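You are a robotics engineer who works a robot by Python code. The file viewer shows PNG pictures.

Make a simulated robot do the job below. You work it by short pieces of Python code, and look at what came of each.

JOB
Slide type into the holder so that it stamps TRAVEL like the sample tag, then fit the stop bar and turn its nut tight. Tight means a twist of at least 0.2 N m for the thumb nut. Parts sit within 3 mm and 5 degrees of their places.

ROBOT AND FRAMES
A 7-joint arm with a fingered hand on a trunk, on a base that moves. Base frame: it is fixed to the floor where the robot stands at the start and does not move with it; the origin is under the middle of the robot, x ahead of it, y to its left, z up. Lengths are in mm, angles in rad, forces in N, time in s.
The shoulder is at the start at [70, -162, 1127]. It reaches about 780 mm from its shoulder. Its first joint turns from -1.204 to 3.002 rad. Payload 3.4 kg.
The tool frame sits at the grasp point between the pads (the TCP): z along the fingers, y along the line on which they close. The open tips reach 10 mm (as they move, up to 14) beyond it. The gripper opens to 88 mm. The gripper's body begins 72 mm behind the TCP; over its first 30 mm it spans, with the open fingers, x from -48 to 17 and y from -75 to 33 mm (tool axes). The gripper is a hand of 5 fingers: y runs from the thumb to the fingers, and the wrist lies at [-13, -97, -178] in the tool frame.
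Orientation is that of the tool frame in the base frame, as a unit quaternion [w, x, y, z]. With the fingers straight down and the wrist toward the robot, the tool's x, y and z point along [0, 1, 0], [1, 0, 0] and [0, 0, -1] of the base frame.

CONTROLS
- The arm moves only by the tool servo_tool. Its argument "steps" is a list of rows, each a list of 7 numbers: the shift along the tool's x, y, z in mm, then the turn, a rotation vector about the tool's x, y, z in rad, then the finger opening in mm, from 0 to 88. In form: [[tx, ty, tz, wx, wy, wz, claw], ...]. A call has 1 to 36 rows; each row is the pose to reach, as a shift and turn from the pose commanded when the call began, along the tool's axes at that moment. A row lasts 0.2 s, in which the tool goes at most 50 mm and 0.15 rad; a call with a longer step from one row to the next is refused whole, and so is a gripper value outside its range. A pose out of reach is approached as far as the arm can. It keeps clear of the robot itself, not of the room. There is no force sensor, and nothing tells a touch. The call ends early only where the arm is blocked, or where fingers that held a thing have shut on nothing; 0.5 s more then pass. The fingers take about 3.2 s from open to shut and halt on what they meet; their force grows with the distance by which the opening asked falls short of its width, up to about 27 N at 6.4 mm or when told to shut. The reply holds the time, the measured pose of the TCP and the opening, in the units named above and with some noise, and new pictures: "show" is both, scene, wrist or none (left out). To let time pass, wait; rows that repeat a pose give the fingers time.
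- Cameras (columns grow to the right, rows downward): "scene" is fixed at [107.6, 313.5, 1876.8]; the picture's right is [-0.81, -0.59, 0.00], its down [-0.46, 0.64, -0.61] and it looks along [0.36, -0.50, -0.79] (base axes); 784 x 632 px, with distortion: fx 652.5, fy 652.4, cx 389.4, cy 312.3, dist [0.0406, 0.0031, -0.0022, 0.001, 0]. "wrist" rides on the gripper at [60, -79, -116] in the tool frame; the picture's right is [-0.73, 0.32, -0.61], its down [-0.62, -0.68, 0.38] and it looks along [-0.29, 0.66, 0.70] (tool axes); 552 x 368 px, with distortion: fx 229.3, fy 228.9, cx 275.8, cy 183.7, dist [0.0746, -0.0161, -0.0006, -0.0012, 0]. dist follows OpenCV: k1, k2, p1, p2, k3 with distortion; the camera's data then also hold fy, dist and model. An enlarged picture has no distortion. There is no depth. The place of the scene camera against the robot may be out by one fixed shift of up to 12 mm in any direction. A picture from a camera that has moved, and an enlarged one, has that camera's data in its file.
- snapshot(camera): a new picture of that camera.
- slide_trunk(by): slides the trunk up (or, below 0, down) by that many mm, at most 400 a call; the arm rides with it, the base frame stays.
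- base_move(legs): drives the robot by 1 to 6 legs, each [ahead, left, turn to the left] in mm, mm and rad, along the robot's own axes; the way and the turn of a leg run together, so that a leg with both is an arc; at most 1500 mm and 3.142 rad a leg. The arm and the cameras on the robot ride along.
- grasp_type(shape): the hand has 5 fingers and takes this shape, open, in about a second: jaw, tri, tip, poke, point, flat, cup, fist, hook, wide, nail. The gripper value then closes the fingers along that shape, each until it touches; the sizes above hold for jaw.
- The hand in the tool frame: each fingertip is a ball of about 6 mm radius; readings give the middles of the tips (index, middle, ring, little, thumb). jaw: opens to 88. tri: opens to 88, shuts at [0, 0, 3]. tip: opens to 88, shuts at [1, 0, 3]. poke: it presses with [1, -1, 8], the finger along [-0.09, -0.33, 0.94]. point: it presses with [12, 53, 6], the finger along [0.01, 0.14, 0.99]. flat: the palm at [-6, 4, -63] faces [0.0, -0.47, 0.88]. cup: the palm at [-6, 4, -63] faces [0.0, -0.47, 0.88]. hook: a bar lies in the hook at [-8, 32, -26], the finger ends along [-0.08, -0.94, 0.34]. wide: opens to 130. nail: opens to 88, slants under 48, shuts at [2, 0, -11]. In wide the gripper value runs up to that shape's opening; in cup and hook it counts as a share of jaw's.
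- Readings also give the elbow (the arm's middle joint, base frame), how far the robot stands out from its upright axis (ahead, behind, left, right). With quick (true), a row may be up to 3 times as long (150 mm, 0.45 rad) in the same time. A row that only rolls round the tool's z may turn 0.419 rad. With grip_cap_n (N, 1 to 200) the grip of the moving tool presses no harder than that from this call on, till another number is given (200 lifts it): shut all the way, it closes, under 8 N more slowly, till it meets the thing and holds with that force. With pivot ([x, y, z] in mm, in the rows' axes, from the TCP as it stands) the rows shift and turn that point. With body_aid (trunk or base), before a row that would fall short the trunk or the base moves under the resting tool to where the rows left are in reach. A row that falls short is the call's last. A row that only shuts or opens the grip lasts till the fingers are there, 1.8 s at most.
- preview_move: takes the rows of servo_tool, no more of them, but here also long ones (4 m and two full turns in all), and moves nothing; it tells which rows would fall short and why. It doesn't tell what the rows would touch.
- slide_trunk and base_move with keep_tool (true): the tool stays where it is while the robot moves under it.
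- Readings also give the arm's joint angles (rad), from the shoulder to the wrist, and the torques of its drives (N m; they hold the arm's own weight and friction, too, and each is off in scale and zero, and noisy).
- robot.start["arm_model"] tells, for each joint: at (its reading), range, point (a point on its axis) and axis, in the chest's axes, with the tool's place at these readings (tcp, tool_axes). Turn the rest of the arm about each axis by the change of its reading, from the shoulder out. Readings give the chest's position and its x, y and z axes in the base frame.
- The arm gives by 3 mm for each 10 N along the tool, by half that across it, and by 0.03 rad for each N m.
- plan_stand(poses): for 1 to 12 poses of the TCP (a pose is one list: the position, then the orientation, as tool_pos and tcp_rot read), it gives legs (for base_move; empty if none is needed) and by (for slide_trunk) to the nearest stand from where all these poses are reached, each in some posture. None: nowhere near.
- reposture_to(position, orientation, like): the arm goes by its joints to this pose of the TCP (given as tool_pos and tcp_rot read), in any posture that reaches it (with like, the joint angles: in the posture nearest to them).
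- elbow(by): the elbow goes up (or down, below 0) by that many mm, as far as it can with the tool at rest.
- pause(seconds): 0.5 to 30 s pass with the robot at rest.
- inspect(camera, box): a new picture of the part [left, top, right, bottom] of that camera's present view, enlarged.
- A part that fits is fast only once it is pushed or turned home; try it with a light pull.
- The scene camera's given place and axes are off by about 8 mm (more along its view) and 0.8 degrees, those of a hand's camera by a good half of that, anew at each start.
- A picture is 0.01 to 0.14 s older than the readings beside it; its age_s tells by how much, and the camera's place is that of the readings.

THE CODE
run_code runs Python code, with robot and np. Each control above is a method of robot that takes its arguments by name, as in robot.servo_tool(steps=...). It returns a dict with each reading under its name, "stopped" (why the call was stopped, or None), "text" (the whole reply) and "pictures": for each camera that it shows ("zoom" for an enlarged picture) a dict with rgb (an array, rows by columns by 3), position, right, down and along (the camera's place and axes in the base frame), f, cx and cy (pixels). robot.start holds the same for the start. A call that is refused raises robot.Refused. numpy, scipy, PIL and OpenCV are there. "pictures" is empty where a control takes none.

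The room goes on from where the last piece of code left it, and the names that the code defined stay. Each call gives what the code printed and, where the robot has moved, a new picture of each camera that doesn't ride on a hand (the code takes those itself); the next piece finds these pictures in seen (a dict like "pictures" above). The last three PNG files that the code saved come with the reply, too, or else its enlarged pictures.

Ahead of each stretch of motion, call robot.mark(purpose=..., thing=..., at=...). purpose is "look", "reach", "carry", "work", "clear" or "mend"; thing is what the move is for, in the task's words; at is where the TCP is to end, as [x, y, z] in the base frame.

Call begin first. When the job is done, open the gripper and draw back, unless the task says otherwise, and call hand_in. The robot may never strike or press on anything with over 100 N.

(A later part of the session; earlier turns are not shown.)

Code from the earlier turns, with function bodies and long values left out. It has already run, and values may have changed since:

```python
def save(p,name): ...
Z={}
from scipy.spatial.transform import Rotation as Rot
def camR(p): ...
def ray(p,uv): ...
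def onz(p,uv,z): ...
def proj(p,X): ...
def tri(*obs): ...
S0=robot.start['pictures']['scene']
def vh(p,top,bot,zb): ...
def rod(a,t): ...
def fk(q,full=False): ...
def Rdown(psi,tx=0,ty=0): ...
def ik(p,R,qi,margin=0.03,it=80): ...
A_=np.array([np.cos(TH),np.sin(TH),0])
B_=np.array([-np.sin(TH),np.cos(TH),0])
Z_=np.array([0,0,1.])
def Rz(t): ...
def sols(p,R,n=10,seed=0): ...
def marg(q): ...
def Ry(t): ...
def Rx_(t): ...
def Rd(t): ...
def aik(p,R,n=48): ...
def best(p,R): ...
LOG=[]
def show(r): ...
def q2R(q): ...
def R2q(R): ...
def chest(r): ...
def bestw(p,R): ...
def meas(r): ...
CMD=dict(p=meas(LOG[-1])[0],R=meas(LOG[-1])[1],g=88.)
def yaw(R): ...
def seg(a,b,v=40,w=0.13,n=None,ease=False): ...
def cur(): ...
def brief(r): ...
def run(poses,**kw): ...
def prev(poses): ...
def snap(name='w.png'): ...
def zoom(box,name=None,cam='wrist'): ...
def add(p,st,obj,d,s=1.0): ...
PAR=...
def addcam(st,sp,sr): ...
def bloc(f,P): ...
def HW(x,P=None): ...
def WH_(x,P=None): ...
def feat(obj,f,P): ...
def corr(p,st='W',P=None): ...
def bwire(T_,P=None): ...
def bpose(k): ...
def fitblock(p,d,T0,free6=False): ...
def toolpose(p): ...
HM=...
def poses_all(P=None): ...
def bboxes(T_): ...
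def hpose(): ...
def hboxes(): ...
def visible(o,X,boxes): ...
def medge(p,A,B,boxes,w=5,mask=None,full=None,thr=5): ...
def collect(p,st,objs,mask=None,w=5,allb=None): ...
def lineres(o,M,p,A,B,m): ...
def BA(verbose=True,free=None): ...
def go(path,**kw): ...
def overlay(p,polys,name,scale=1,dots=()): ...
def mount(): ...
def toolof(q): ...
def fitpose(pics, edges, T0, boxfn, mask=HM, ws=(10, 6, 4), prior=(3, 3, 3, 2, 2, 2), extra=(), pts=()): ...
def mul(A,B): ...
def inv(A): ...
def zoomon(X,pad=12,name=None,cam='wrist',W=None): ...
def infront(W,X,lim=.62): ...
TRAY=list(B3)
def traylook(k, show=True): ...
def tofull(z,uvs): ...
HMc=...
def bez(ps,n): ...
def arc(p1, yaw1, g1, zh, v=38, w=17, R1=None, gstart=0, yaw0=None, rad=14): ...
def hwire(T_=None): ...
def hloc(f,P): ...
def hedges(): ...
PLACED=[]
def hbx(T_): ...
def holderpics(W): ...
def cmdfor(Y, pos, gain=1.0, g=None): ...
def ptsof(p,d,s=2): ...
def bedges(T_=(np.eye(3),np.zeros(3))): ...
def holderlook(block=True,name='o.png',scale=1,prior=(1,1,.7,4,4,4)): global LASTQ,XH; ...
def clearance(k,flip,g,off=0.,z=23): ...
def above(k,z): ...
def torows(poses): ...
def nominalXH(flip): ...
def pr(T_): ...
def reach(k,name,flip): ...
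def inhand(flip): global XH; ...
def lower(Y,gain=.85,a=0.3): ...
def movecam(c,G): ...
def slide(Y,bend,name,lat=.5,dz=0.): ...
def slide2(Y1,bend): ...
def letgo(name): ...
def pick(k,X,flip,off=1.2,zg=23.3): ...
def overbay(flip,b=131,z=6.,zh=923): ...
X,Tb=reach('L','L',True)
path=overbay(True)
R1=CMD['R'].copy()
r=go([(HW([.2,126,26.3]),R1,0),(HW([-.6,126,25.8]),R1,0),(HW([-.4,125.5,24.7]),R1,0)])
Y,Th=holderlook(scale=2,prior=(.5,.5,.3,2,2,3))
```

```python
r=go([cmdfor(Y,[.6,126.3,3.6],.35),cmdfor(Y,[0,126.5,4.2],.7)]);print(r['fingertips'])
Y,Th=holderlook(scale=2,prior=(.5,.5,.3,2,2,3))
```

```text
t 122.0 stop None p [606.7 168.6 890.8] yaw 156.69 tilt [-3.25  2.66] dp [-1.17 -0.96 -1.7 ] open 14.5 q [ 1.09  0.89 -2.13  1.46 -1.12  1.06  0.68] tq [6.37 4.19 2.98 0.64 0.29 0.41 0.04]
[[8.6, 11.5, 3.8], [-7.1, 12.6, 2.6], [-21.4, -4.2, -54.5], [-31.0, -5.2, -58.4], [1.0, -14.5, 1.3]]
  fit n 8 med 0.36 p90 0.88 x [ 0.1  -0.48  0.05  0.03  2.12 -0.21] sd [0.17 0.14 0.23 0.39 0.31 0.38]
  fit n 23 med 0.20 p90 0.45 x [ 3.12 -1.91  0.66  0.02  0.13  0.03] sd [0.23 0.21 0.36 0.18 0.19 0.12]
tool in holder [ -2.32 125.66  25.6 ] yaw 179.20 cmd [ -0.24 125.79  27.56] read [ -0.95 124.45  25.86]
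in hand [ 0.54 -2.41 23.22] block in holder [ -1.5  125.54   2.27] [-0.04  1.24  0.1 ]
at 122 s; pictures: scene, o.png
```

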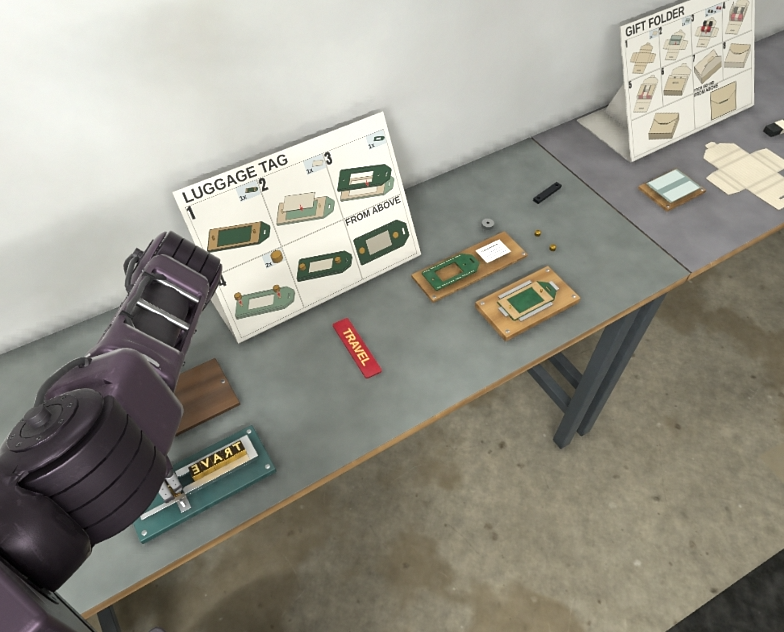

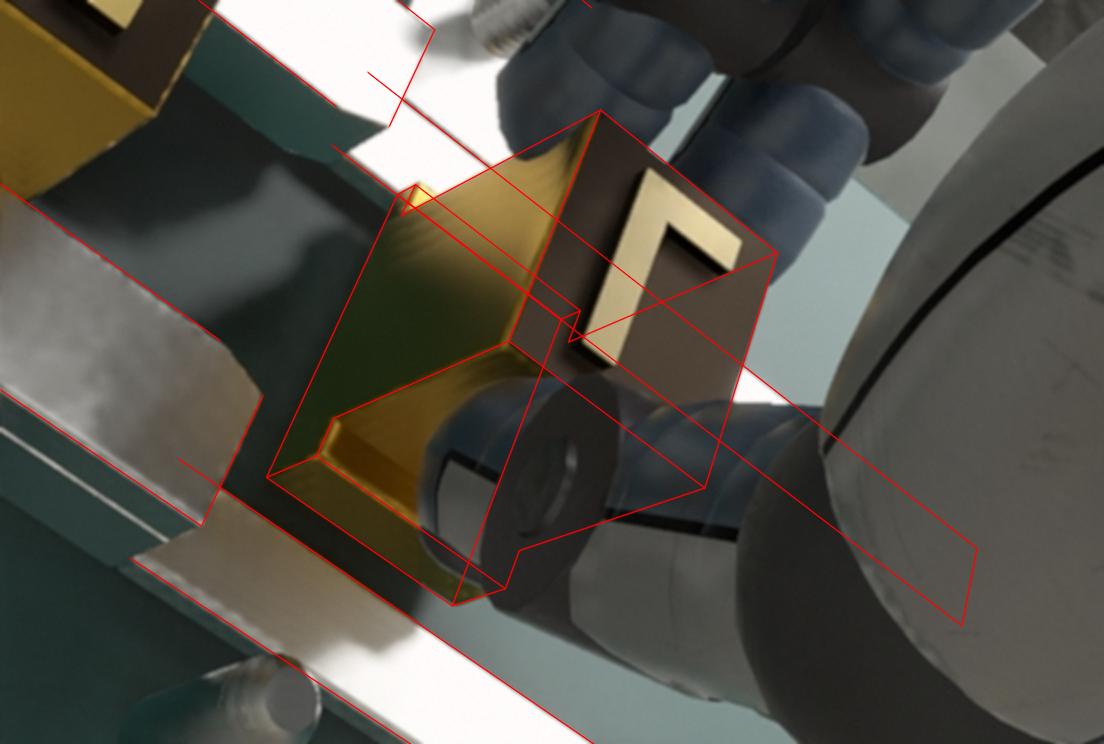

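```python
r=go([cmdfor(Y,[-.2,125.3,2.4],.1),cmdfor(Y,[-.15,125,1.3],.3),cmdfor(Y,[-.2,124.3,.05],.6)]);print(r['fingertips'])
Y,Th=holderlook(scale=1,prior=(.5,.5,.4,2,2,3),name='o2.png')
if Y[1][2]>1.0 or abs(Y[1][0])>1.2 or Rot.from_matrix(Y[0]).magnitude()>.05: raise RuntimeError('check landing')
Xt,Th=slide(Y,99-.4,'L',dz=.05)
```

```text
t 123.1 stop None p [606.5 167.9 888.4] yaw 156.68 tilt [-2.65  2.37] dp [-1.82 -0.13 -1.87] open 14.5 q [ 1.09  0.9  -2.13  1.46 -1.14  1.05  0.68] tq [6.24 3.59 3.13 0.41 0.37 0.39 0.02]
[[8.6, 11.5, 3.8], [-7.1, 12.6, 2.6], [-21.4, -4.2, -54.5], [-31.0, -5.2, -58.4], [1.0, -14.5, 1.3]]
  fit n 8 med 0.30 p90 0.89 x [ 0.27 -0.11  0.15  0.03 -0.46 -0.25] sd [0.17 0.15 0.27 0.41 0.31 0.39]
  fit n 21 med 0.20 p90 0.43 x [ 1.9  -1.93  0.34  0.07  0.19 -0.03] sd [0.25 0.25 0.38 0.18 0.2  0.12]
tool in holder [ -1.4  123.5   23.31] yaw 179.19 cmd [  0.76 124.54  25.33] read [ -0.87 123.73  23.46]
in hand [ 0.63 -2.78 23.05] block in holder [  0.13 123.33   0.14] [ 0.14 -0.03 -0.17]
t 124.2 stop None p [603.9 159.3 890.4] yaw 156.69 tilt [-2.53  2.59] dp [-0.04  1.72  0.16] open 14.9 q [ 1.09  0.92 -2.13  1.46 -1.14  1.05  0.66] tq [ 5.3   6.72  1.64 -0.15 -0.23  0.8   0.11]
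[[8.6, 11.5, 3.8], [-6.3, 11.7, 2.0], [-21.4, -4.2, -54.5], [-31.0, -5.2, -58.4], [1.0, -14.5, 1.3]]
  fit n 4 med 0.37 p90 4.51 x [ 0.39  0.3   0.06  3.25  1.43 -1.95] sd [0.23 0.5  0.37 1.57 0.53 0.69]
  fit n 15 med 0.20 p90 0.44 x [ 1.93 -1.    0.97 -0.02  0.11 -0.  ] sd [0.31 0.62 0.48 0.23 0.23 0.14]
tool in holder [ -0.85 114.69  24.57] yaw 179.08 cmd [  0.69 113.21  25.3 ] read [ -0.   114.79  25.46]
in hand [-0.4  -2.84 22.98] block in holder [  0.72 115.63   1.48] [ 3.61  1.5  -2.23]
moved in hand [0.08 1.03 0.08] 4.050952287755131
Traceback (most recent call last):
  File "code68", line 5, in <module>
    Xt,Th=slide(Y,99-.4,'L',dz=.05)
          ~~~~~^^^^^^^^^^^^^^^^^^^^
  File "code56", line 9, in slide
    if Y1[1][1]>be+2.5 or ang>4: raise RuntimeError('check entry')
                                 ^^^^^^^^^^^^^^^^^^^^^^^^^^^^^^^^^
RuntimeError: check entry
at 124 s; pictures: scene, o2.png, o1.png
```

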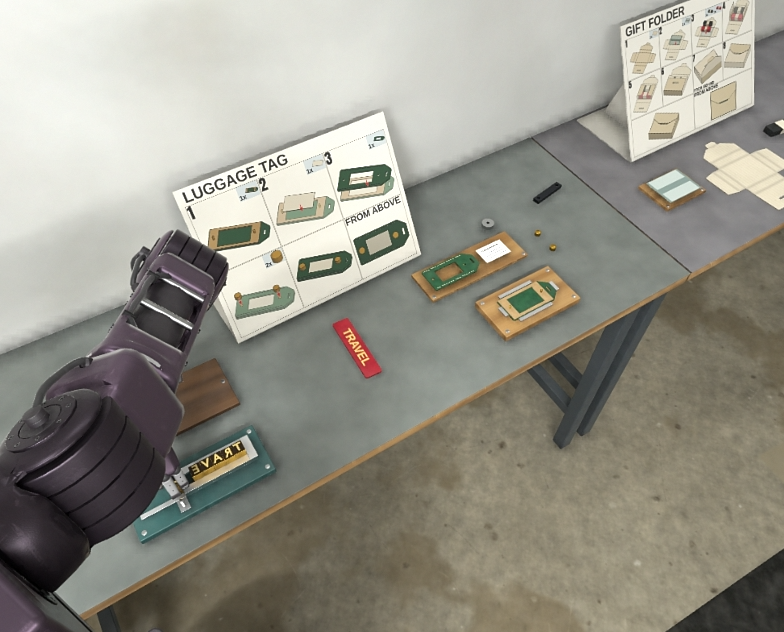

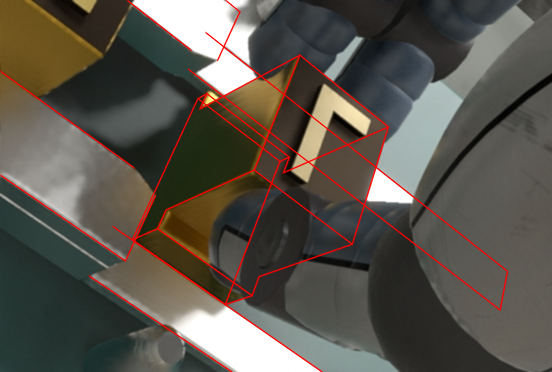

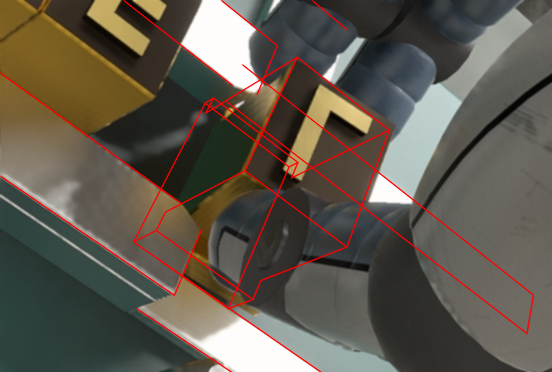

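```python
Xt,Th=holderlook(False)
q=corr(zoom([220,198,310,274]));overlay(q,[],'o.png',2);z=zoom([155,460,210,515],'z.png','scene')
```

```text
fit n 13 med 0.20 p90 0.40 x [ 1.94 -0.98  0.99 -0.02  0.11 -0.  ] sd [0.31 0.64 0.49 0.24 0.24 0.14]
tool in holder [ -0.86 114.67  24.54] yaw 179.08 cmd [  0.69 113.21  25.3 ] read [ -0.   114.79  25.46]
at 124 s; pictures: o.png, z.png
```

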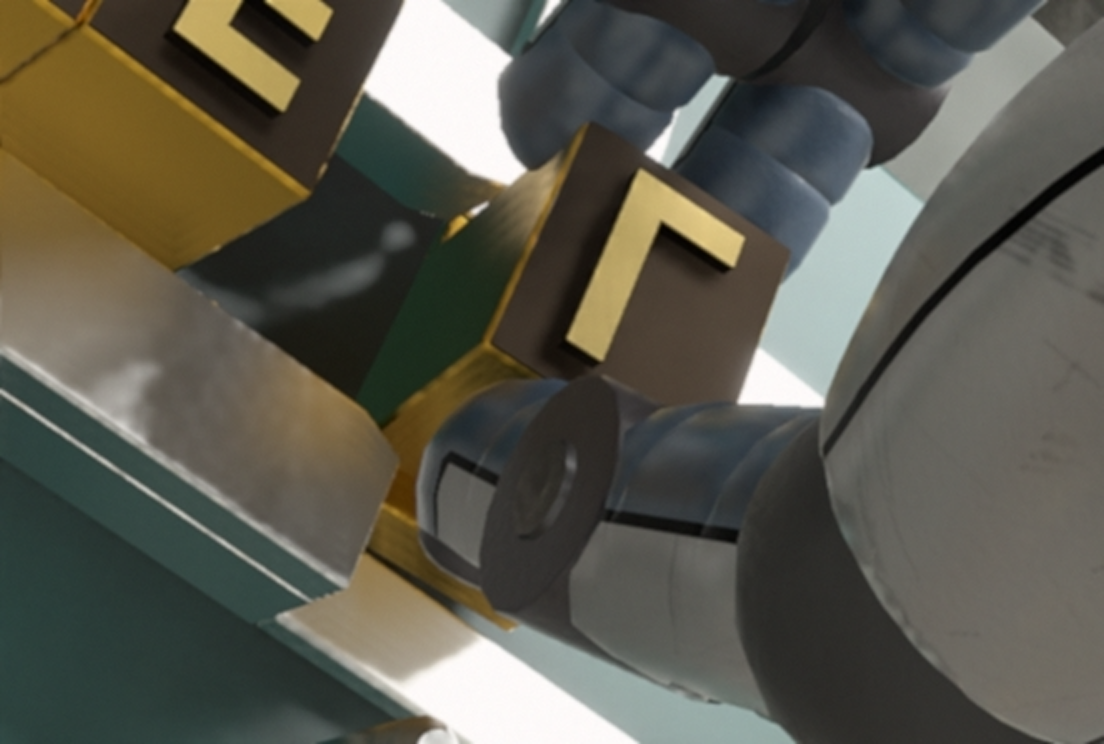

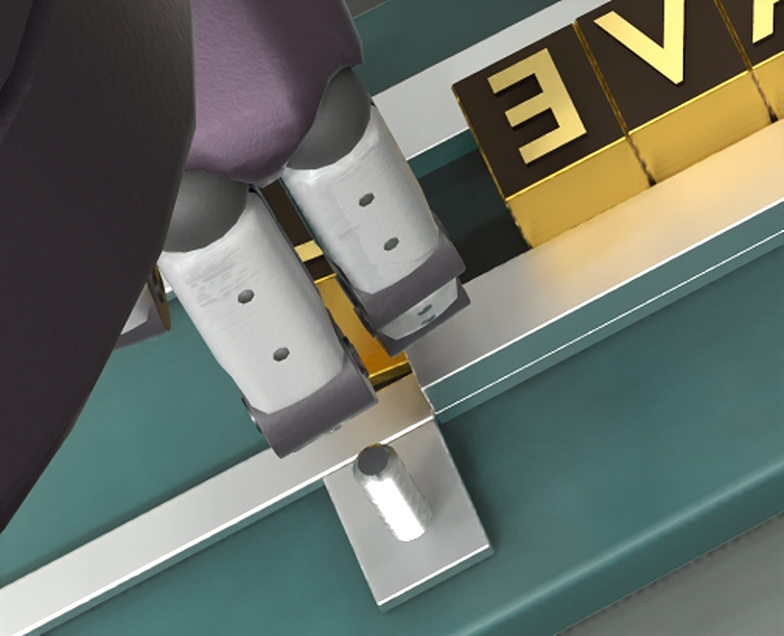

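```python
p,R=toolof(q)
T0=mul(Th,(Rot.from_rotvec([8,0,0],degrees=True).as_matrix(),np.array([0,118.5,1.5])))
Tn=fitpose([q],bedges(),T0,bboxes,mask=HMc,ws=(0,5,3),prior=(2,2,1,10,10,10),extra=hbx(Th),pts=ptsof(q,dict(BR=(586,122),BL=(789,251),TR=(487,344),BRft=(459,216),BRfb=(441,224))))
Yn=mul(inv(Th),Tn);pr(Yn);print({f:Yn[0]@bloc(f,PAR)+Yn[1] for f in('BLfb','BRfb','BRft','TLfb','TRfb','TRft','BR','TR')})
print(Xt[1]+np.array(LOG[-1]['fingertips'])@Xt[0].T)
overlay(q,bwire(Tn)+hwire(Th),'o.png',2);overlay(movecam(corr(z,'S'),mul(Th,inv(hpose()))),bwire(Tn),'z.png')
```

```text
fit n 8 med 0.57 p90 1.77 x [ 0.2   0.08 -0.11  2.01  1.79 -2.38] sd [0.26 0.15 0.4  0.3  0.24 0.28]
[ -0.19 119.04   1.48] [10.01  1.95 -2.25]
{'BLfb': array([-12.66, 128.12,   3.48]), 'BRfb': array([-13.4 , 110.89,   0.45]), 'BRft': array([-13.33, 110.46,   2.88]), 'TLfb': array([ 13.02, 127.19,   2.52]), 'TRfb': array([ 12.28, 109.96,  -0.51]), 'TRft': array([ 12.48, 108.82,   5.92]), 'BR': array([ -9.52, 106.07,  26.89]), 'TR': array([ 10.04, 105.37,  26.16])}
[[-12.7  106.35  21.18]
 [-12.55 121.2   23.35]
 [  6.71 134.6   79.24]
 [  8.09 144.08  83.31]
 [ 13.52 113.47  22.41]]
at 124 s; pictures: o.png, z.png
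```

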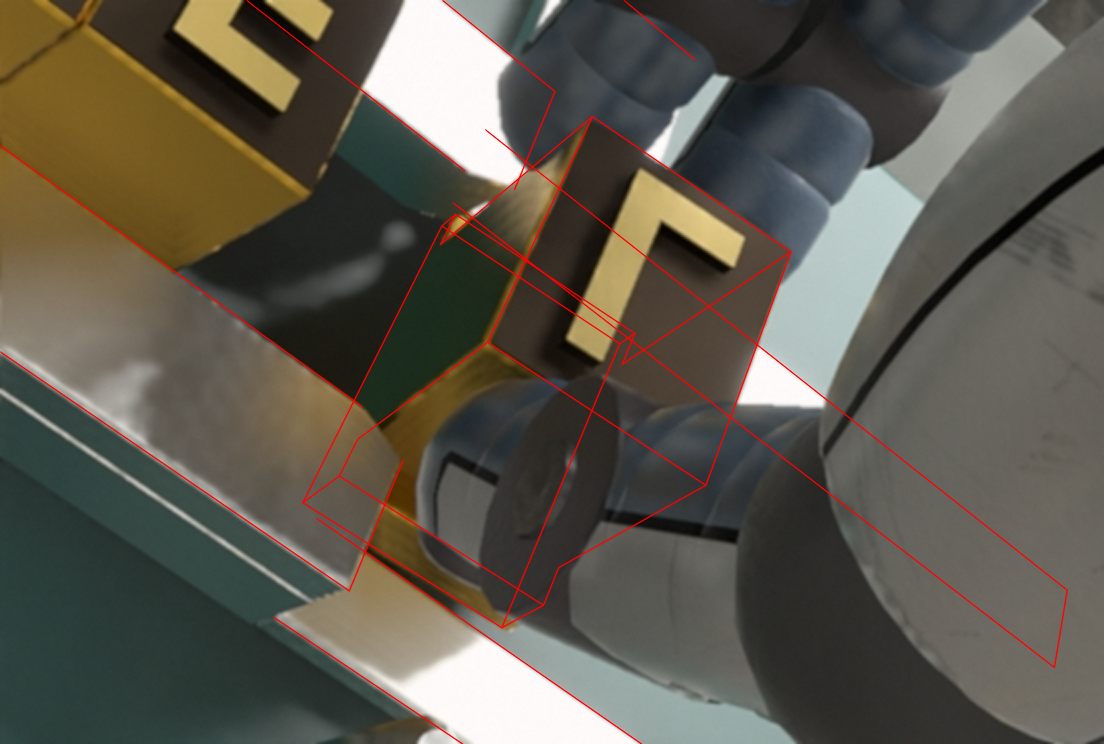

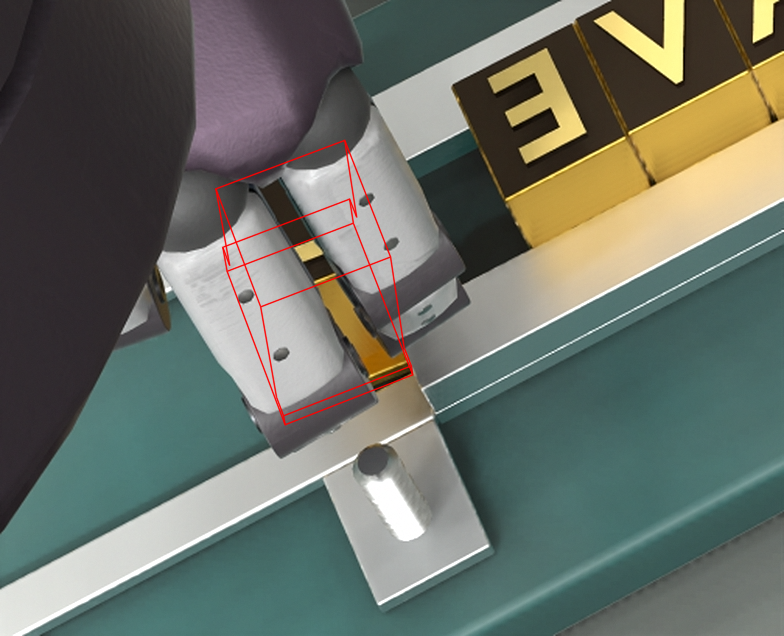

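```python
robot.mark(purpose='mend',thing='type L',at=[float(v) for v in HW([0.5,120.3,24.2])])
tg=(HW([0.5,120.3,24.2]),Rdown(PAR['hyaw']+180),27)
a=(HW([0.7,117,25.2]),CMD['R'].copy(),0)
r=go([a]+seg(a,tg,n=3));print(r['fingertips'])
Xt,Th=holderlook(False)
q=corr(zoom([220,198,310,274]))
Tb=fitpose([q],bedges(),mul(Th,(np.eye(3),np.array([0,119.7,0]))),bboxes,mask=HM,ws=(20,12,6,3),prior=(1,4,.2,.3,.3,4),extra=hbx(Th));Ya=mul(inv(Th),Tb);pr(Ya);overlay(q,bwire(Tb)+hwire(Th),'o.png',2)
```

```text
t 125.5 stop None p [604.5 162.6 887.7] yaw 157.67 tilt [0.35 0.1 ] dp [-1.96 -1.61 -1.44] open 27.5 q [ 1.11  0.92 -2.16  1.52 -1.23  0.99  0.76] tq [ 5.85  3.47  3.25  0.61  0.39  0.3  -0.01]
[[7.7, 20.0, 4.1], [-7.3, 19.0, 2.4], [-21.2, -5.6, -49.0], [-31.2, -6.2, -55.2], [0.1, -19.9, 1.6]]
  fit n 19 med 0.25 p90 0.48 x [ 3.33 -0.79  0.95  0.    0.06 -0.01] sd [0.22 0.21 0.4  0.18 0.2  0.11]
tool in holder [ -1.48 119.07  22.58] yaw -179.94 cmd [  0.5 120.3  24.2] read [ -0.7  118.07  22.76]
  fit n 6 med 0.39 p90 1.21 x [ 0.93 -2.28 -0.05  0.05 -0.01 -0.83] sd [0.17 0.13 0.19 0.25 0.27 0.35]
[  0.93 117.43  -0.05] [ 0.05 -0.01 -0.83]
at 126 s; pictures: scene, o.png
```

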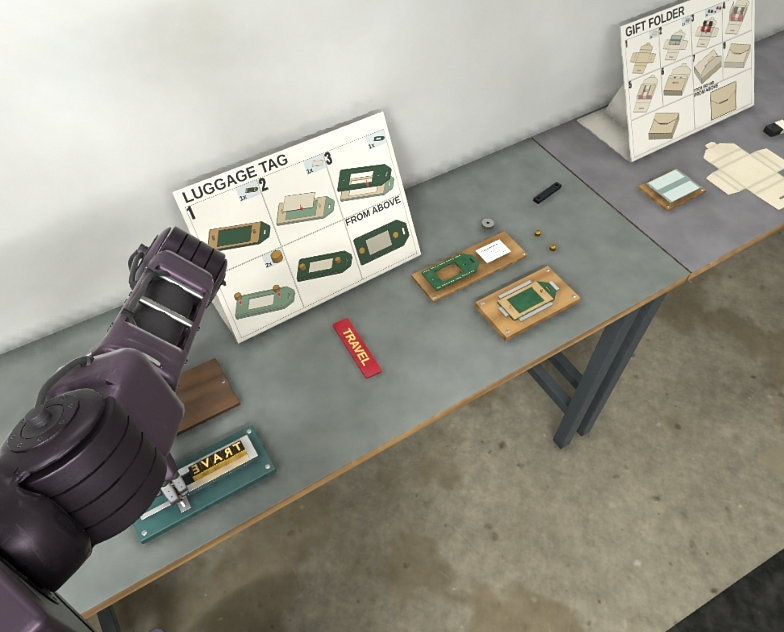

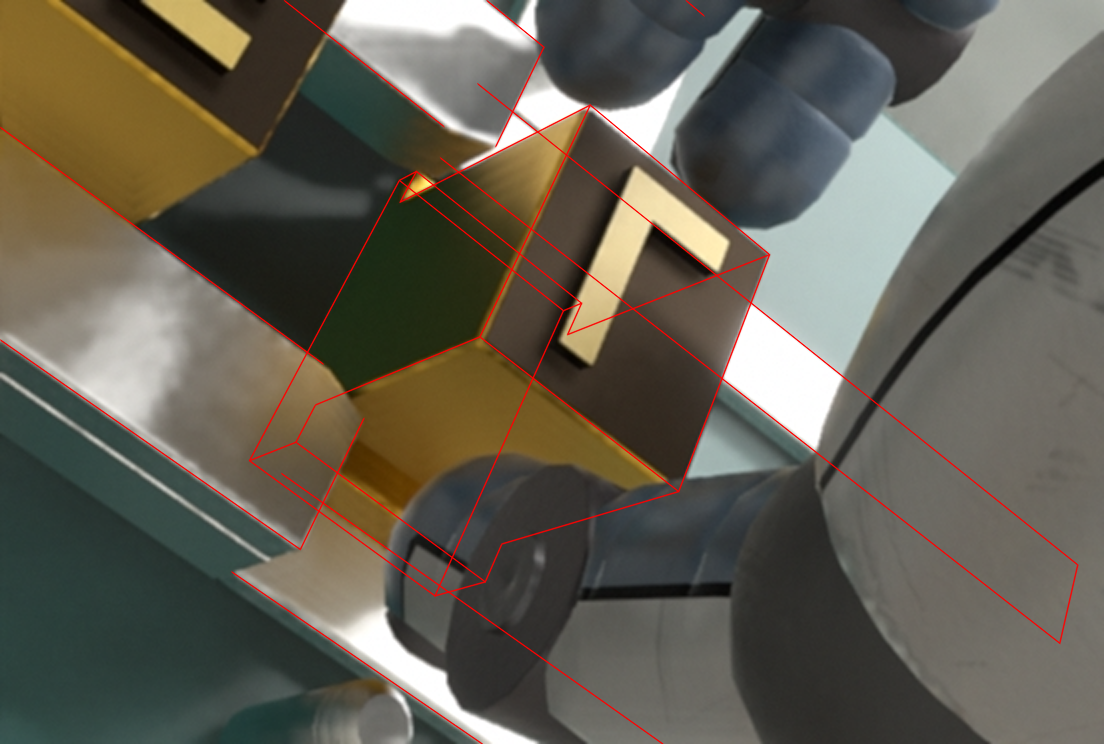

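```python
pc=CMD['p']+hpose()[0]@((np.array([-.8,117.9,22.9])-Xt[1])*[.8,.9,.5])
r=go([(pc,CMD['R'],24),(pc,CMD['R'],0)]);print(r['fingertips'])
XH=nominalXH(True);Y,Th=holderlook(scale=1,prior=(1,1,.5,2,2,3),name='o2.png')
if Y[1][2]>.8 or abs(Y[1][0])>1.4 or Rot.from_matrix(Y[0]).magnitude()>.06: raise RuntimeError('check grip')
Xt,Th=slide(Y,99-.6,'L',dz=-.15)
```

```text
t 126.9 stop None p [605.2 162.4 887.7] yaw 157.67 tilt [0.38 0.26] dp [-1.36 -0.62 -1.6 ] open 16.9 q [ 1.11  0.92 -2.15  1.52 -1.22  0.99  0.75] tq [6.19 4.04 3.   0.75 0.32 0.35 0.03]
[[6.4, 12.7, 3.2], [-7.2, 14.7, 3.8], [-20.7, -5.8, -50.9], [-30.3, -5.4, -55.5], [0.6, -13.8, 2.7]]
  fit n 6 med 0.51 p90 0.86 x [-0.8  -2.69  0.24 -1.19 -0.87  1.19] sd [0.23 0.19 0.39 0.46 0.38 0.43]
  fit n 20 med 0.25 p90 0.65 x [ 2.02 -1.19  0.38  0.07  0.09 -0.01] sd [0.25 0.25 0.42 0.18 0.21 0.11]
tool in holder [ -0.4  118.91  22.79] yaw -179.91 cmd [  1.04 119.24  24.36] read [  0.02 118.15  22.76]
in hand [ 2.95 -0.59 23.05] block in holder [  0.32 116.02  -0.26] [-1.05 -1.18  1.28]
t 127.6 stop None p [604.7 158.7 888.9] yaw 157.82 tilt [0.38 0.26] dp [-0.18 -0.67 -0.25] open 16.4 q [ 1.11  0.93 -2.16  1.53 -1.23  0.99  0.75] tq [5.89 4.53 3.08 0.69 0.4  0.47 0.02]
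[[6.4, 12.7, 3.2], [-7.2, 14.7, 3.8], [-21.2, -5.0, -55.1], [-30.7, -5.5, -59.2], [0.6, -13.8, 2.7]]
  fit n 5 med 0.59 p90 2.65 x [ 0.83 -0.3  -0.15 -0.33  1.05 -1.65] sd [0.33 0.23 0.34 0.59 0.96 0.5 ]
  fit n 18 med 0.30 p90 1.20 x [ 2.48 -1.43  0.54  0.08  0.1  -0.06] sd [0.28 0.59 0.49 0.23 0.23 0.13]
tool in holder [ -1.13 114.24  23.41] yaw -179.88 cmd [  0.88 115.22  24.21] read [  0.97 114.54  23.96]
in hand [ 3.31 -1.19 23.18] block in holder [  0.19 111.01   0.22] [-1.32 -0.15 -0.36]
moved in hand [ 0.59 -0.37 -0.15] 1.9815587752240225
t 128.7 stop None p [598.8 145.3 888.9] yaw 157.67 tilt [0.32 0.35] dp [-0.71 -1.23 -0.35] open 16.4 q [ 1.1   0.96 -2.16  1.52 -1.23  1.    0.71] tq [5.34 6.15 2.05 0.14 0.02 0.76 0.07]
[[6.4, 12.7, 3.2], [-7.2, 14.7, 3.8], [-20.7, -2.8, -55.5], [-31.0, -4.5, -59.3], [0.6, -13.8, 2.7]]
  fit n 13 med 0.44 p90 1.69 x [ 1.15 -0.07 -1.05  0.13  0.07  0.09] sd [0.33 0.77 0.62 0.23 0.24 0.13]
tool in holder [ -0.18 100.02  24.44] yaw -179.93 cmd [  0.8  101.31  24.31] read [ 0.62 99.9  23.96]
at 129 s; pictures: scene, o2.png, o1.png, o.png
```

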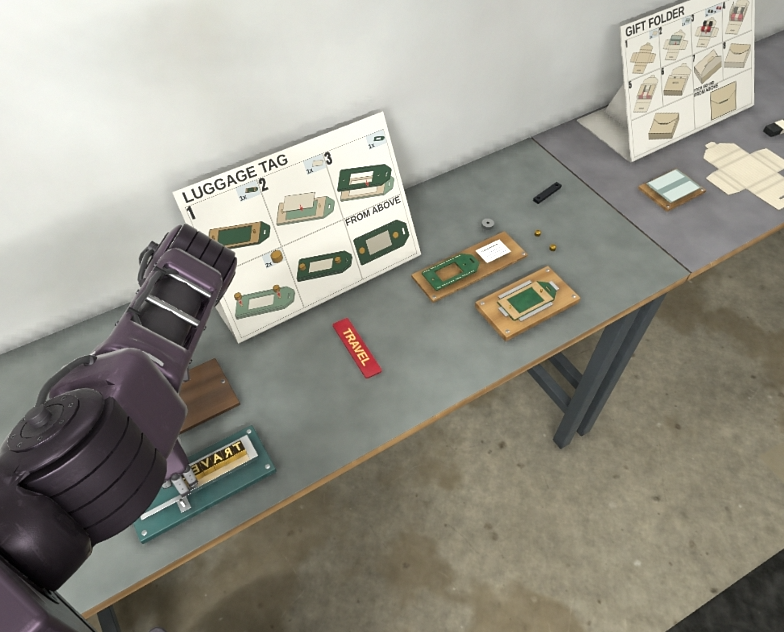

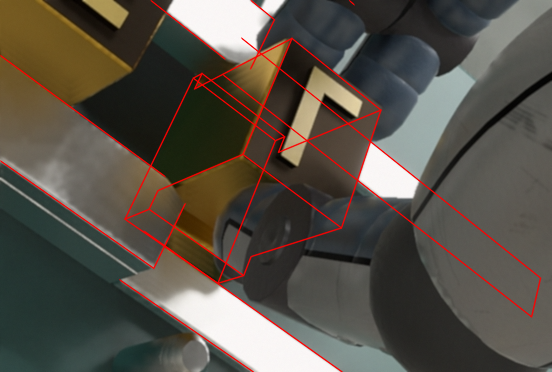

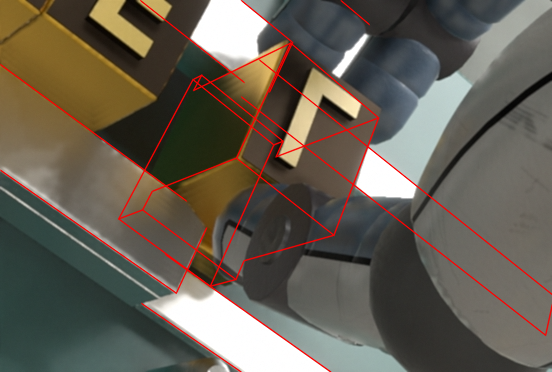

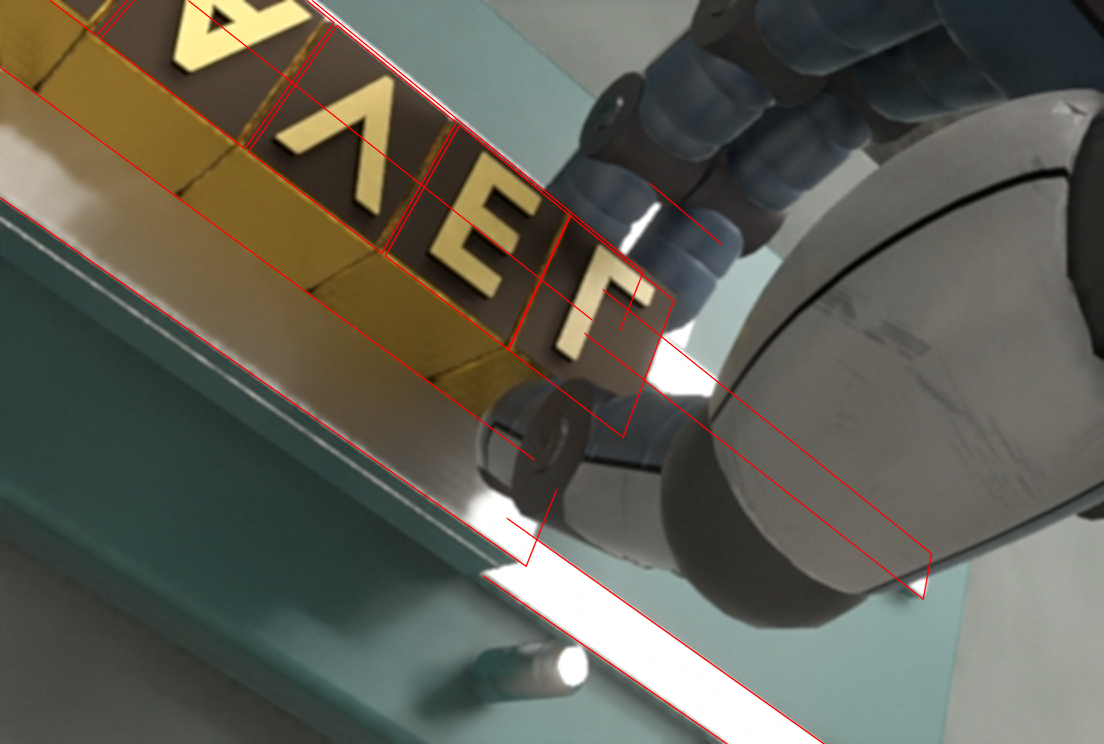

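```python
PLACED.append(99)
Sc=corr(S0,'S');ZT=PAR['zf']-12.5
zb=corr(Z['bar'],'S');hb=vh(zb,(264,465),(254,507),ZT);print('bar h',hb,vh(zb,(180,409),(170,453),ZT))
c=np.array([onz(zb,u,ZT+hb) for u in[(180,409),(540,155),(623,210),(264,465)]]);h=np.array([onz(zb,u,ZT+hb) for u in[(262,407),(543,207.5)]])
BARC=c.mean(0);u=(c[0]+c[3]-c[1]-c[2]);u/=np.linalg.norm(u);v=np.cross(Z_,u);BARY=np.degrees(np.arctan2(u[1],u[0]))
print(BARC,BARY,(c-BARC)@np.c_[u,v],(h-BARC)@np.c_[u,v],np.linalg.norm(onz(zb,(237,406),ZT+hb)-onz(zb,(287,409),ZT+hb)),np.linalg.norm(onz(zb,(519,206),ZT+hb)-onz(zb,(567,209),ZT+hb)))
zn=corr(Z['nut'],'S');hn=vh(zn,(391,381),(382,423),ZT);NUTC=onz(zn,(363,319),ZT+hn);print('nut',hn,NUTC,[np.linalg.norm(onz(zn,x,ZT+hn)-NUTC) for x in[(277,300),(335,258),(381,260),(447,306),(450,338),(391,381),(305,362),(341,318),(385,320)]])
for n,X in dict(bar=BARC,nut=NUTC,leg=onz(Sc,(558,446),0),legtop=onz(Sc,(605,330),800),sign1=onz(Sc,(240,341),ZT),sign2=onz(Sc,(420,255),ZT),wall=onz(Sc,(533,138),ZT),cap1=onz(Sc,(538,233),ZT),board=onz(Sc,(511,232),ZT+9),stud=HW([-34,118.5,0])).items(): print(n,X,round(X@A_),round(X@B_))
for nm,P_,ys in(('bar',BARC,[BARY]),('nut',NUTC,[0,30,60])):
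  for y in ys:
    for zc in(1393,1330):
        o=[]
        for bc in range(100,-600,-70):
            c0=125*A_+bc*B_+[7,-10,zc];o.append((bc,round(float(best(P_-c0,Rdown(y))[0]),2)))
        print(nm,round(y),zc,o)
```

```text
bar h 8.078644197513086 8.45272964263097
[ 456.3  -825.23  860.52] 78.3410851627071 [[ 40.97  -7.79]
 [-41.14  -7.86]
 [-40.8    7.86]
 [ 40.98   7.79]] [[ 31.77  -0.21]
 [-32.4   -0.29]] 7.159735009201312 6.990193532688269
nut 9.128944478879134 [ 513.88 -656.86  861.57] [np.float64(13.555086089320183), np.float64(13.679409720938448), np.float64(13.584506472669943), np.float64(13.638993609181911), np.float64(13.659838180476173), np.float64(13.731810278164673), np.float64(13.63913158167173), np.float64(3.3935200701457755), np.float64(3.393225723809049)]
bar [ 456.3  -825.23  860.52] 740 -584
nut [ 513.88 -656.86  861.57] 728 -406
leg [ 187.11 -759.33    0.  ] 467 -627
legtop [ 190.44 -591.42  800.  ] 405 -471
sign1 [ 732.9  -110.14  852.44] 718 182
sign2 [ 583.49 -496.71  852.44] 730 -232
wall [ 579.43 -985.68  852.44] 916 -684
cap1 [ 413.85 -702.96  852.44] 654 -488
board [ 459.31 -662.05  861.44] 680 -432
stud [573.88 175.68 864.94] 461 384
bar 78 1393 [(100, -1.0), (30, -1.0), (-40, -1.0), (-110, -1.0), (-180, -1.0), (-250, -1.0), (-320, -1.0), (-390, -1.0), (-460, -1.0), (-530, -1.0)]
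bar 78 1330 [(100, -1.0), (30, -1.0), (-40, -1.0), (-110, -1.0), (-180, -1.0), (-250, -1.0), (-320, -1.0), (-390, -1.0), (-460, -1.0), (-530, -1.0)]
nut 0 1393 [(100, -1.0), (30, -1.0), (-40, -1.0), (-110, 0.37), (-180, 0.76), (-250, 0.91), (-320, 0.96), (-390, 0.92), (-460, 0.78), (-530, 0.43)]
nut 0 1330 [(100, -1.0), (30, -1.0), (-40, 0.5), (-110, 0.92), (-180, 1.12), (-250, 1.05), (-320, 0.94), (-390, 0.84), (-460, 0.78), (-530, 0.77)]
nut 30 1393 [(100, -1.0), (30, -1.0), (-40, -1.0), (-110, -1.0), (-180, -1.0), (-250, 0.47), (-320, 0.63), (-390, 0.64), (-460, 0.5), (-530, -1.0)]
nut 30 1330 [(100, -1.0), (30, -1.0), (-40, -1.0), (-110, -1.0), (-180, 0.7), (-250, 0.85), (-320, 1.01), (-390, 1.03), (-460, 0.96), (-530, 0.78)]
nut 60 1393 [(100, -1.0), (30, -1.0), (-40, -1.0), (-110, -1.0), (-180, -1.0), (-250, -1.0), (-320, -1.0), (-390, -1.0), (-460, -1.0), (-530, -1.0)]
nut 60 1330 [(100, -1.0), (30, -1.0), (-40, -1.0), (-110, -1.0), (-180, -1.0), (-250, 0.25), (-320, 0.52), (-390, 0.6), (-460, 0.47), (-530, -1.0)]
at 129 s; pictures: none, as the robot has not moved
```

```python
for zc in(1290,1260,1230,1200):
    print('bar',zc,[(bc,round(float(best(BARC-(135*A_+bc*B_+[7,-10,zc]),Rdown(BARY))[0]),2)) for bc in range(-300,-640,-40)])
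for zc in(1230,1260,1330,1393):
  for ac,bc in((137,535),(80,535),(137,400),(80,400),(137,300),(60,300)):
    c0=ac*A_+bc*B_+[7,-10,zc]
    print(zc,ac,bc,'place',round(float(best(HW([-2,118.5,15])-c0,Rdown(157.6))[0]),2),round(float(best(HW([-2,118.5,15])-c0,Rdown(-22.4))[0]),2),'nut',[round(float(best(HW([-34,118.5,28])-c0,Rdown(y-22.4))[0]),2) for y in(10,30,70,110,150,190)])
```

```text
bar 1290 [(-300, -1.0), (-340, -1.0), (-380, -1.0), (-420, -1.0), (-460, -1.0), (-500, 0.22), (-540, 0.28), (-580, 0.3), (-620, -1.0)]
bar 1260 [(-300, -1.0), (-340, -1.0), (-380, -1.0), (-420, 0.11), (-460, 0.24), (-500, 0.31), (-540, 0.35), (-580, 0.37), (-620, 0.39)]
bar 1230 [(-300, -1.0), (-340, -1.0), (-380, 0.05), (-420, 0.19), (-460, 0.27), (-500, 0.33), (-540, 0.36), (-580, 0.41), (-620, 0.42)]
bar 1200 [(-300, -1.0), (-340, -1.0), (-380, 0.1), (-420, 0.2), (-460, 0.27), (-500, 0.32), (-540, 0.38), (-580, 0.41), (-620, 0.42)]
1230 137 535 place 0.18 -0.06 nut [-1.0, -0.08, 0.12, 0.3, 0.34, 0.13]
1230 80 535 place 0.19 0.1 nut [-0.01, 0.07, 0.29, 0.51, 0.26, 0.14]
1230 137 400 place 0.3 -0.04 nut [-1.0, -1.0, 0.02, 0.24, 0.43, 0.31]
1230 80 400 place 0.24 0.02 nut [-0.02, 0.04, 0.2, 0.44, 0.44, 0.22]
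1230 137 300 place 0.35 0.04 nut [0.01, 0.02, 0.13, 0.35, 0.58, 0.34]
1230 60 300 place 0.21 0.13 nut [0.1, 0.21, 0.37, 0.62, 0.48, 0.21]
1260 137 535 place 0.22 0.04 nut [-0.05, 0.01, 0.2, 0.37, 0.39, 0.19]
1260 80 535 place 0.21 0.18 nut [0.08, 0.15, 0.36, 0.57, 0.35, 0.16]
1260 137 400 place 0.33 0.04 nut [-0.0, -0.01, 0.1, 0.31, 0.5, 0.32]
1260 80 400 place 0.26 0.03 nut [-0.01, 0.13, 0.27, 0.51, 0.46, 0.24]
1260 137 300 place 0.37 0.01 nut [0.01, 0.01, 0.21, 0.41, 0.58, 0.33]
1260 60 300 place 0.21 0.13 nut [0.1, 0.22, 0.43, 0.69, 0.48, 0.23]
1330 137 535 place 0.34 0.28 nut [0.2, 0.25, 0.41, 0.57, 0.54, 0.32]
1330 80 535 place 0.25 0.33 nut [0.3, 0.36, 0.56, 0.76, 0.44, 0.24]
1330 137 400 place 0.37 0.25 nut [0.23, 0.23, 0.33, 0.51, 0.58, 0.35]
1330 80 400 place 0.29 0.23 nut [0.22, 0.33, 0.48, 0.7, 0.51, 0.28]
1330 137 300 place 0.38 0.17 nut [0.19, 0.23, 0.42, 0.61, 0.59, 0.35]
1330 60 300 place 0.2 0.16 nut [0.17, 0.28, 0.63, 0.8, 0.51, 0.24]
1393 137 535 place 0.41 0.53 nut [0.44, 0.49, 0.64, 0.8, 0.6, 0.38]
1393 80 535 place 0.33 0.52 nut [0.54, 0.6, 0.78, 0.75, 0.51, 0.33]
1393 137 400 place 0.39 0.41 nut [0.44, 0.47, 0.56, 0.74, 0.62, 0.38]
1393 80 400 place 0.3 0.39 nut [0.41, 0.5, 0.71, 0.86, 0.54, 0.3]
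1393 137 300 place 0.37 0.3 nut [0.33, 0.42, 0.65, 0.84, 0.61, 0.35]
1393 60 300 place -1.0 0.32 nut [0.33, 0.41, 0.86, 0.86, 0.52, 0.2]
at 129 s; pictures: none, as the robot has not moved
```

```python
robot.mark(purpose='clear',thing='type L',at=[float(v) for v in CMD['p']+[0,0,40]])
pc=CMD['p']+hpose()[0]@[0,.8,0]
go([(pc,CMD['R'],28)]*3)
robot.mark(purpose='reach',thing='stop bar',at=[float(v) for v in BARC])
p1=570*A_+431*B_+[0,0,1065.]
C=bez([CMD['p'],CMD['p']+[0,0,110],p1-[20,0,20],p1],0);y0=yaw(CMD['R']);n=14
s=np.arange(1,n+1)/n;s2=.5*s+.5*(3*s**2-2*s**3)
path=[(C[int(t*399)],Rdown(y0+(BARY-y0)*np.clip((i-1)/(n-2),0,1)),28 if i<2 else 88) for i,t in enumerate(s2)]
print([p[0]-CMD['p'] for p in path[:3]])
r=go(path);snap();z=zoom([160,415,280,515],'z.png','scene')
```

```text
t 130.5 stop None p [598.3 144.9 888.5] yaw 157.73 tilt [0.22 0.29] dp [-1.51 -2.37 -0.75] open 28.7 q [ 1.1   0.96 -2.16  1.52 -1.23  1.    0.71] tq [5.86 4.45 2.84 0.64 0.27 0.33 0.02]
[array([ 0.39,  0.15, 13.71]), array([ 1.97,  0.78, 30.45]), array([ 5.4 ,  2.13, 49.49])]
t 133.8 stop None p [ 692.3  174.3 1064.3] yaw 78.52 tilt [0.26 0.32] dp [-0.18 -2.14 -0.7 ] open 87.0 q [ 1.5   1.41 -2.04  1.97 -1.13  0.7   1.95] tq [ 4.36  1.6   4.94  0.99  0.23 -0.11  0.03]
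at 134 s; pictures: scene, w.png, z.png
```

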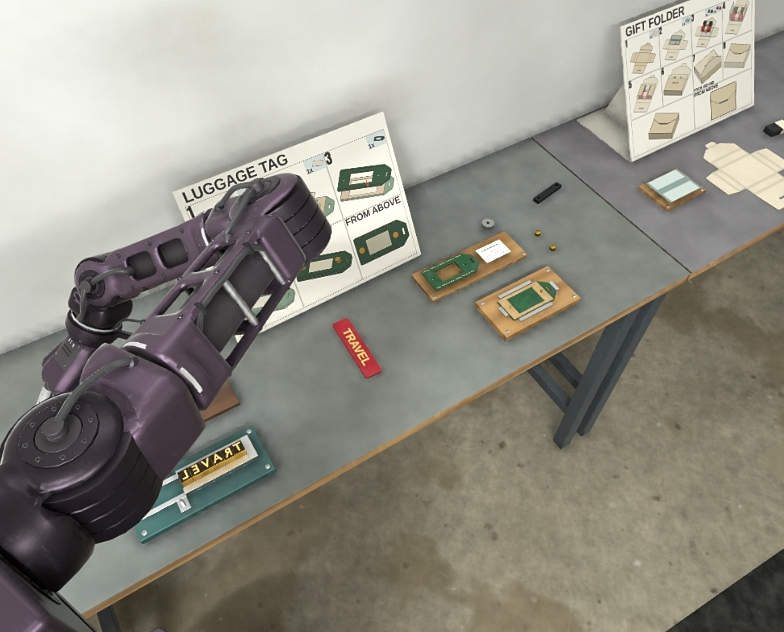

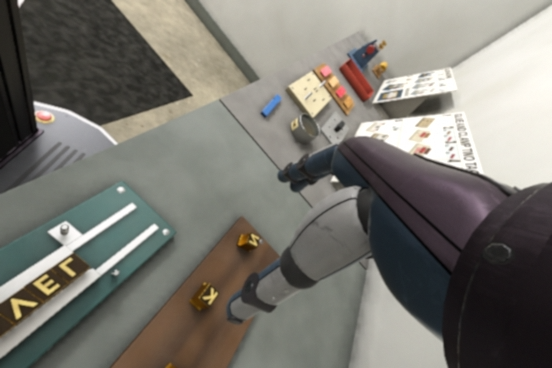

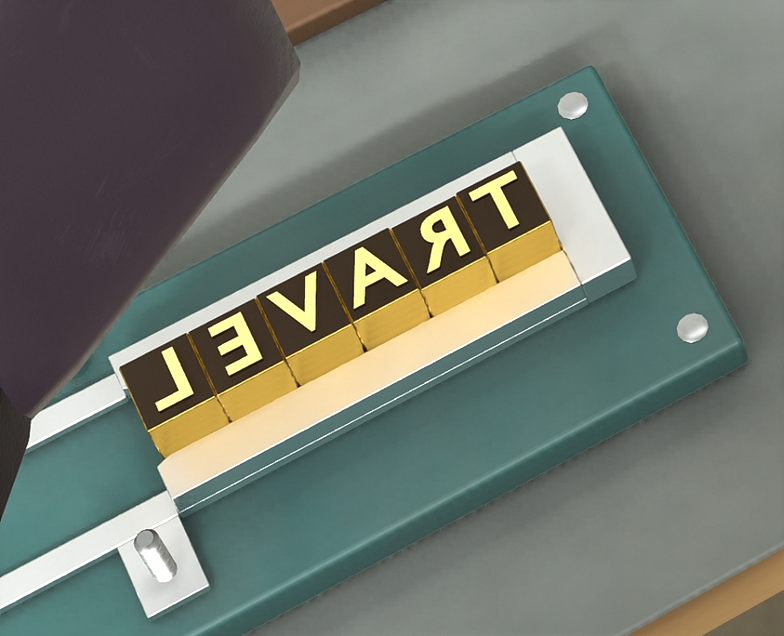

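```python
def drive(a,b):
    x,y,h=LOG[-1]['robot x, y, heading'];d=Rz(-h)@(a*A_+b*B_-[x,y,0])
    r=robot.base_move(legs=[[float(d[0]),float(d[1]),0.]]);LOG.append(r);CMD['p'],CMD['R']=meas(r);show(r);return r
def trunk(by,keep=False):
    r=robot.slide_trunk(by=by,**({'keep_tool':True} if keep else {}));LOG.append(r);CMD['p'],CMD['R']=meas(r);show(r);return r
print(np.array(LOG[-1]['elbow'])@np.c_[A_,B_,Z_])
r=drive(132,-485)
r=robot.grasp_type(shape='tip');LOG.append(r);print(r['fingertips'],r['opening']);CMD['g']=88
W7=snap();Wc=corr(W7);print(proj(Wc,[BARC,NUTC]))
```

```text
[ 448.64  162.88 1375.1 ]
{'stopped': None, 'time': 139.9, 'tool_pos': [303.6, -767.2, 1065.0], 'tcp_rot': [0.002, 0.09, 0.996, 0.001], 'opening': 87.0, 'joint angles': [1.492, 1.403, -2.03, 1.937, -1.093, 0.712, 1.902], 'robot x, y, heading': [-54.0, -510.3, 0.015], 'chest position': [-55.6, -512.9, 1390.9], 'elbow': [99.3, -970.7, 1373.0]}
[[0.5, 45.2, 3.4], [-7.6, -3.6, -35.3], [-21.4, -6.3, -47.1], [-29.9, -7.0, -52.1], [0.2, -49.1, 1.0]] 84.0
[[259.62 347.22]
 [303.22 246.86]]
at 141 s; pictures: scene, w.png
```

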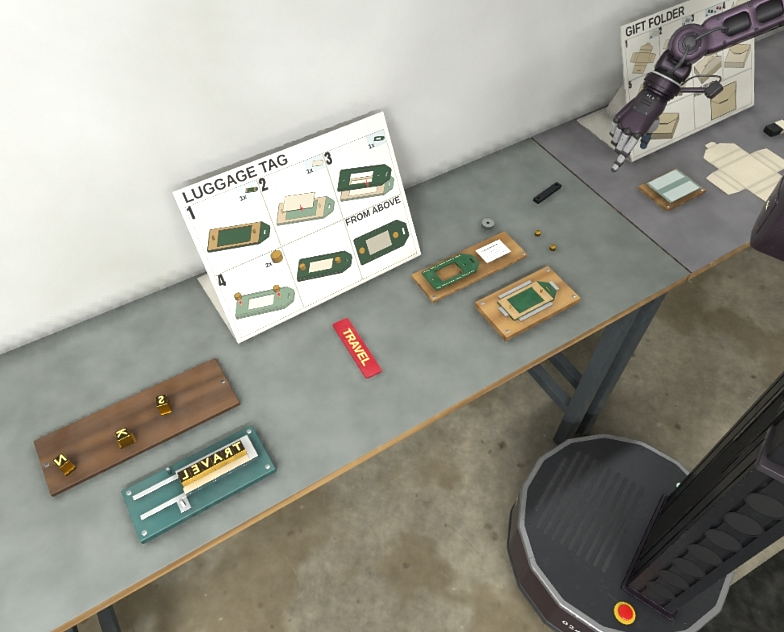

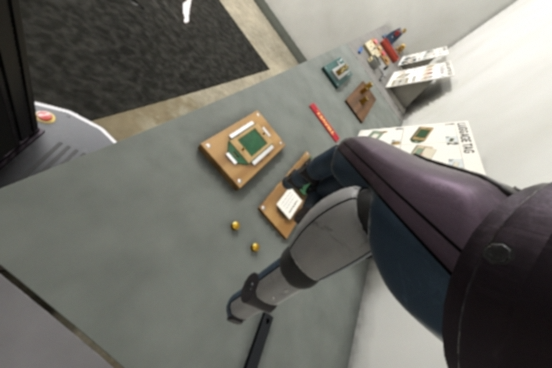

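```python
r=trunk(-140)
r=go(seg(cur(),(np.r_[BARC[:2],ZT+34],Rdown(BARY),88),n=7,ease=True));print(r['fingertips'])
W8=snap();Z['f1']=zoom([195,140,330,325],'f1.png');Z['f2']=zoom([510,140,590,215],'f2.png','scene')
```

```text
{'stopped': None, 'time': 143.0, 'tool_pos': [305.0, -768.2, 925.2], 'tcp_rot': [0.002, 0.09, 0.996, 0.002], 'opening': 84.0, 'joint angles': [1.539, 1.407, -2.072, 1.943, -1.086, 0.714, 1.902], 'robot x, y, heading': [-53.9, -510.2, 0.015], 'chest position': [-55.7, -514.1, 1249.5], 'elbow': [97.0, -971.4, 1229.5]}
t 145.4 stop None p [ 456.4 -824.8  887.2] yaw 78.29 tilt [ 0.23 -0.02] dp [0.1  0.43 0.76] open 84.0 q [ 1.32  0.94 -1.87  0.98 -0.66  1.03  1.43] tq [ 8.21  2.31  4.51 -0.74  0.5   0.16  0.  ]
[[0.5, 45.2, 3.4], [-8.4, -3.4, -39.2], [-21.4, -6.3, -47.1], [-29.9, -7.0, -52.1], [0.2, -49.1, 1.0]]
at 145 s; pictures: scene, w.png, f1.png, f2.png
```

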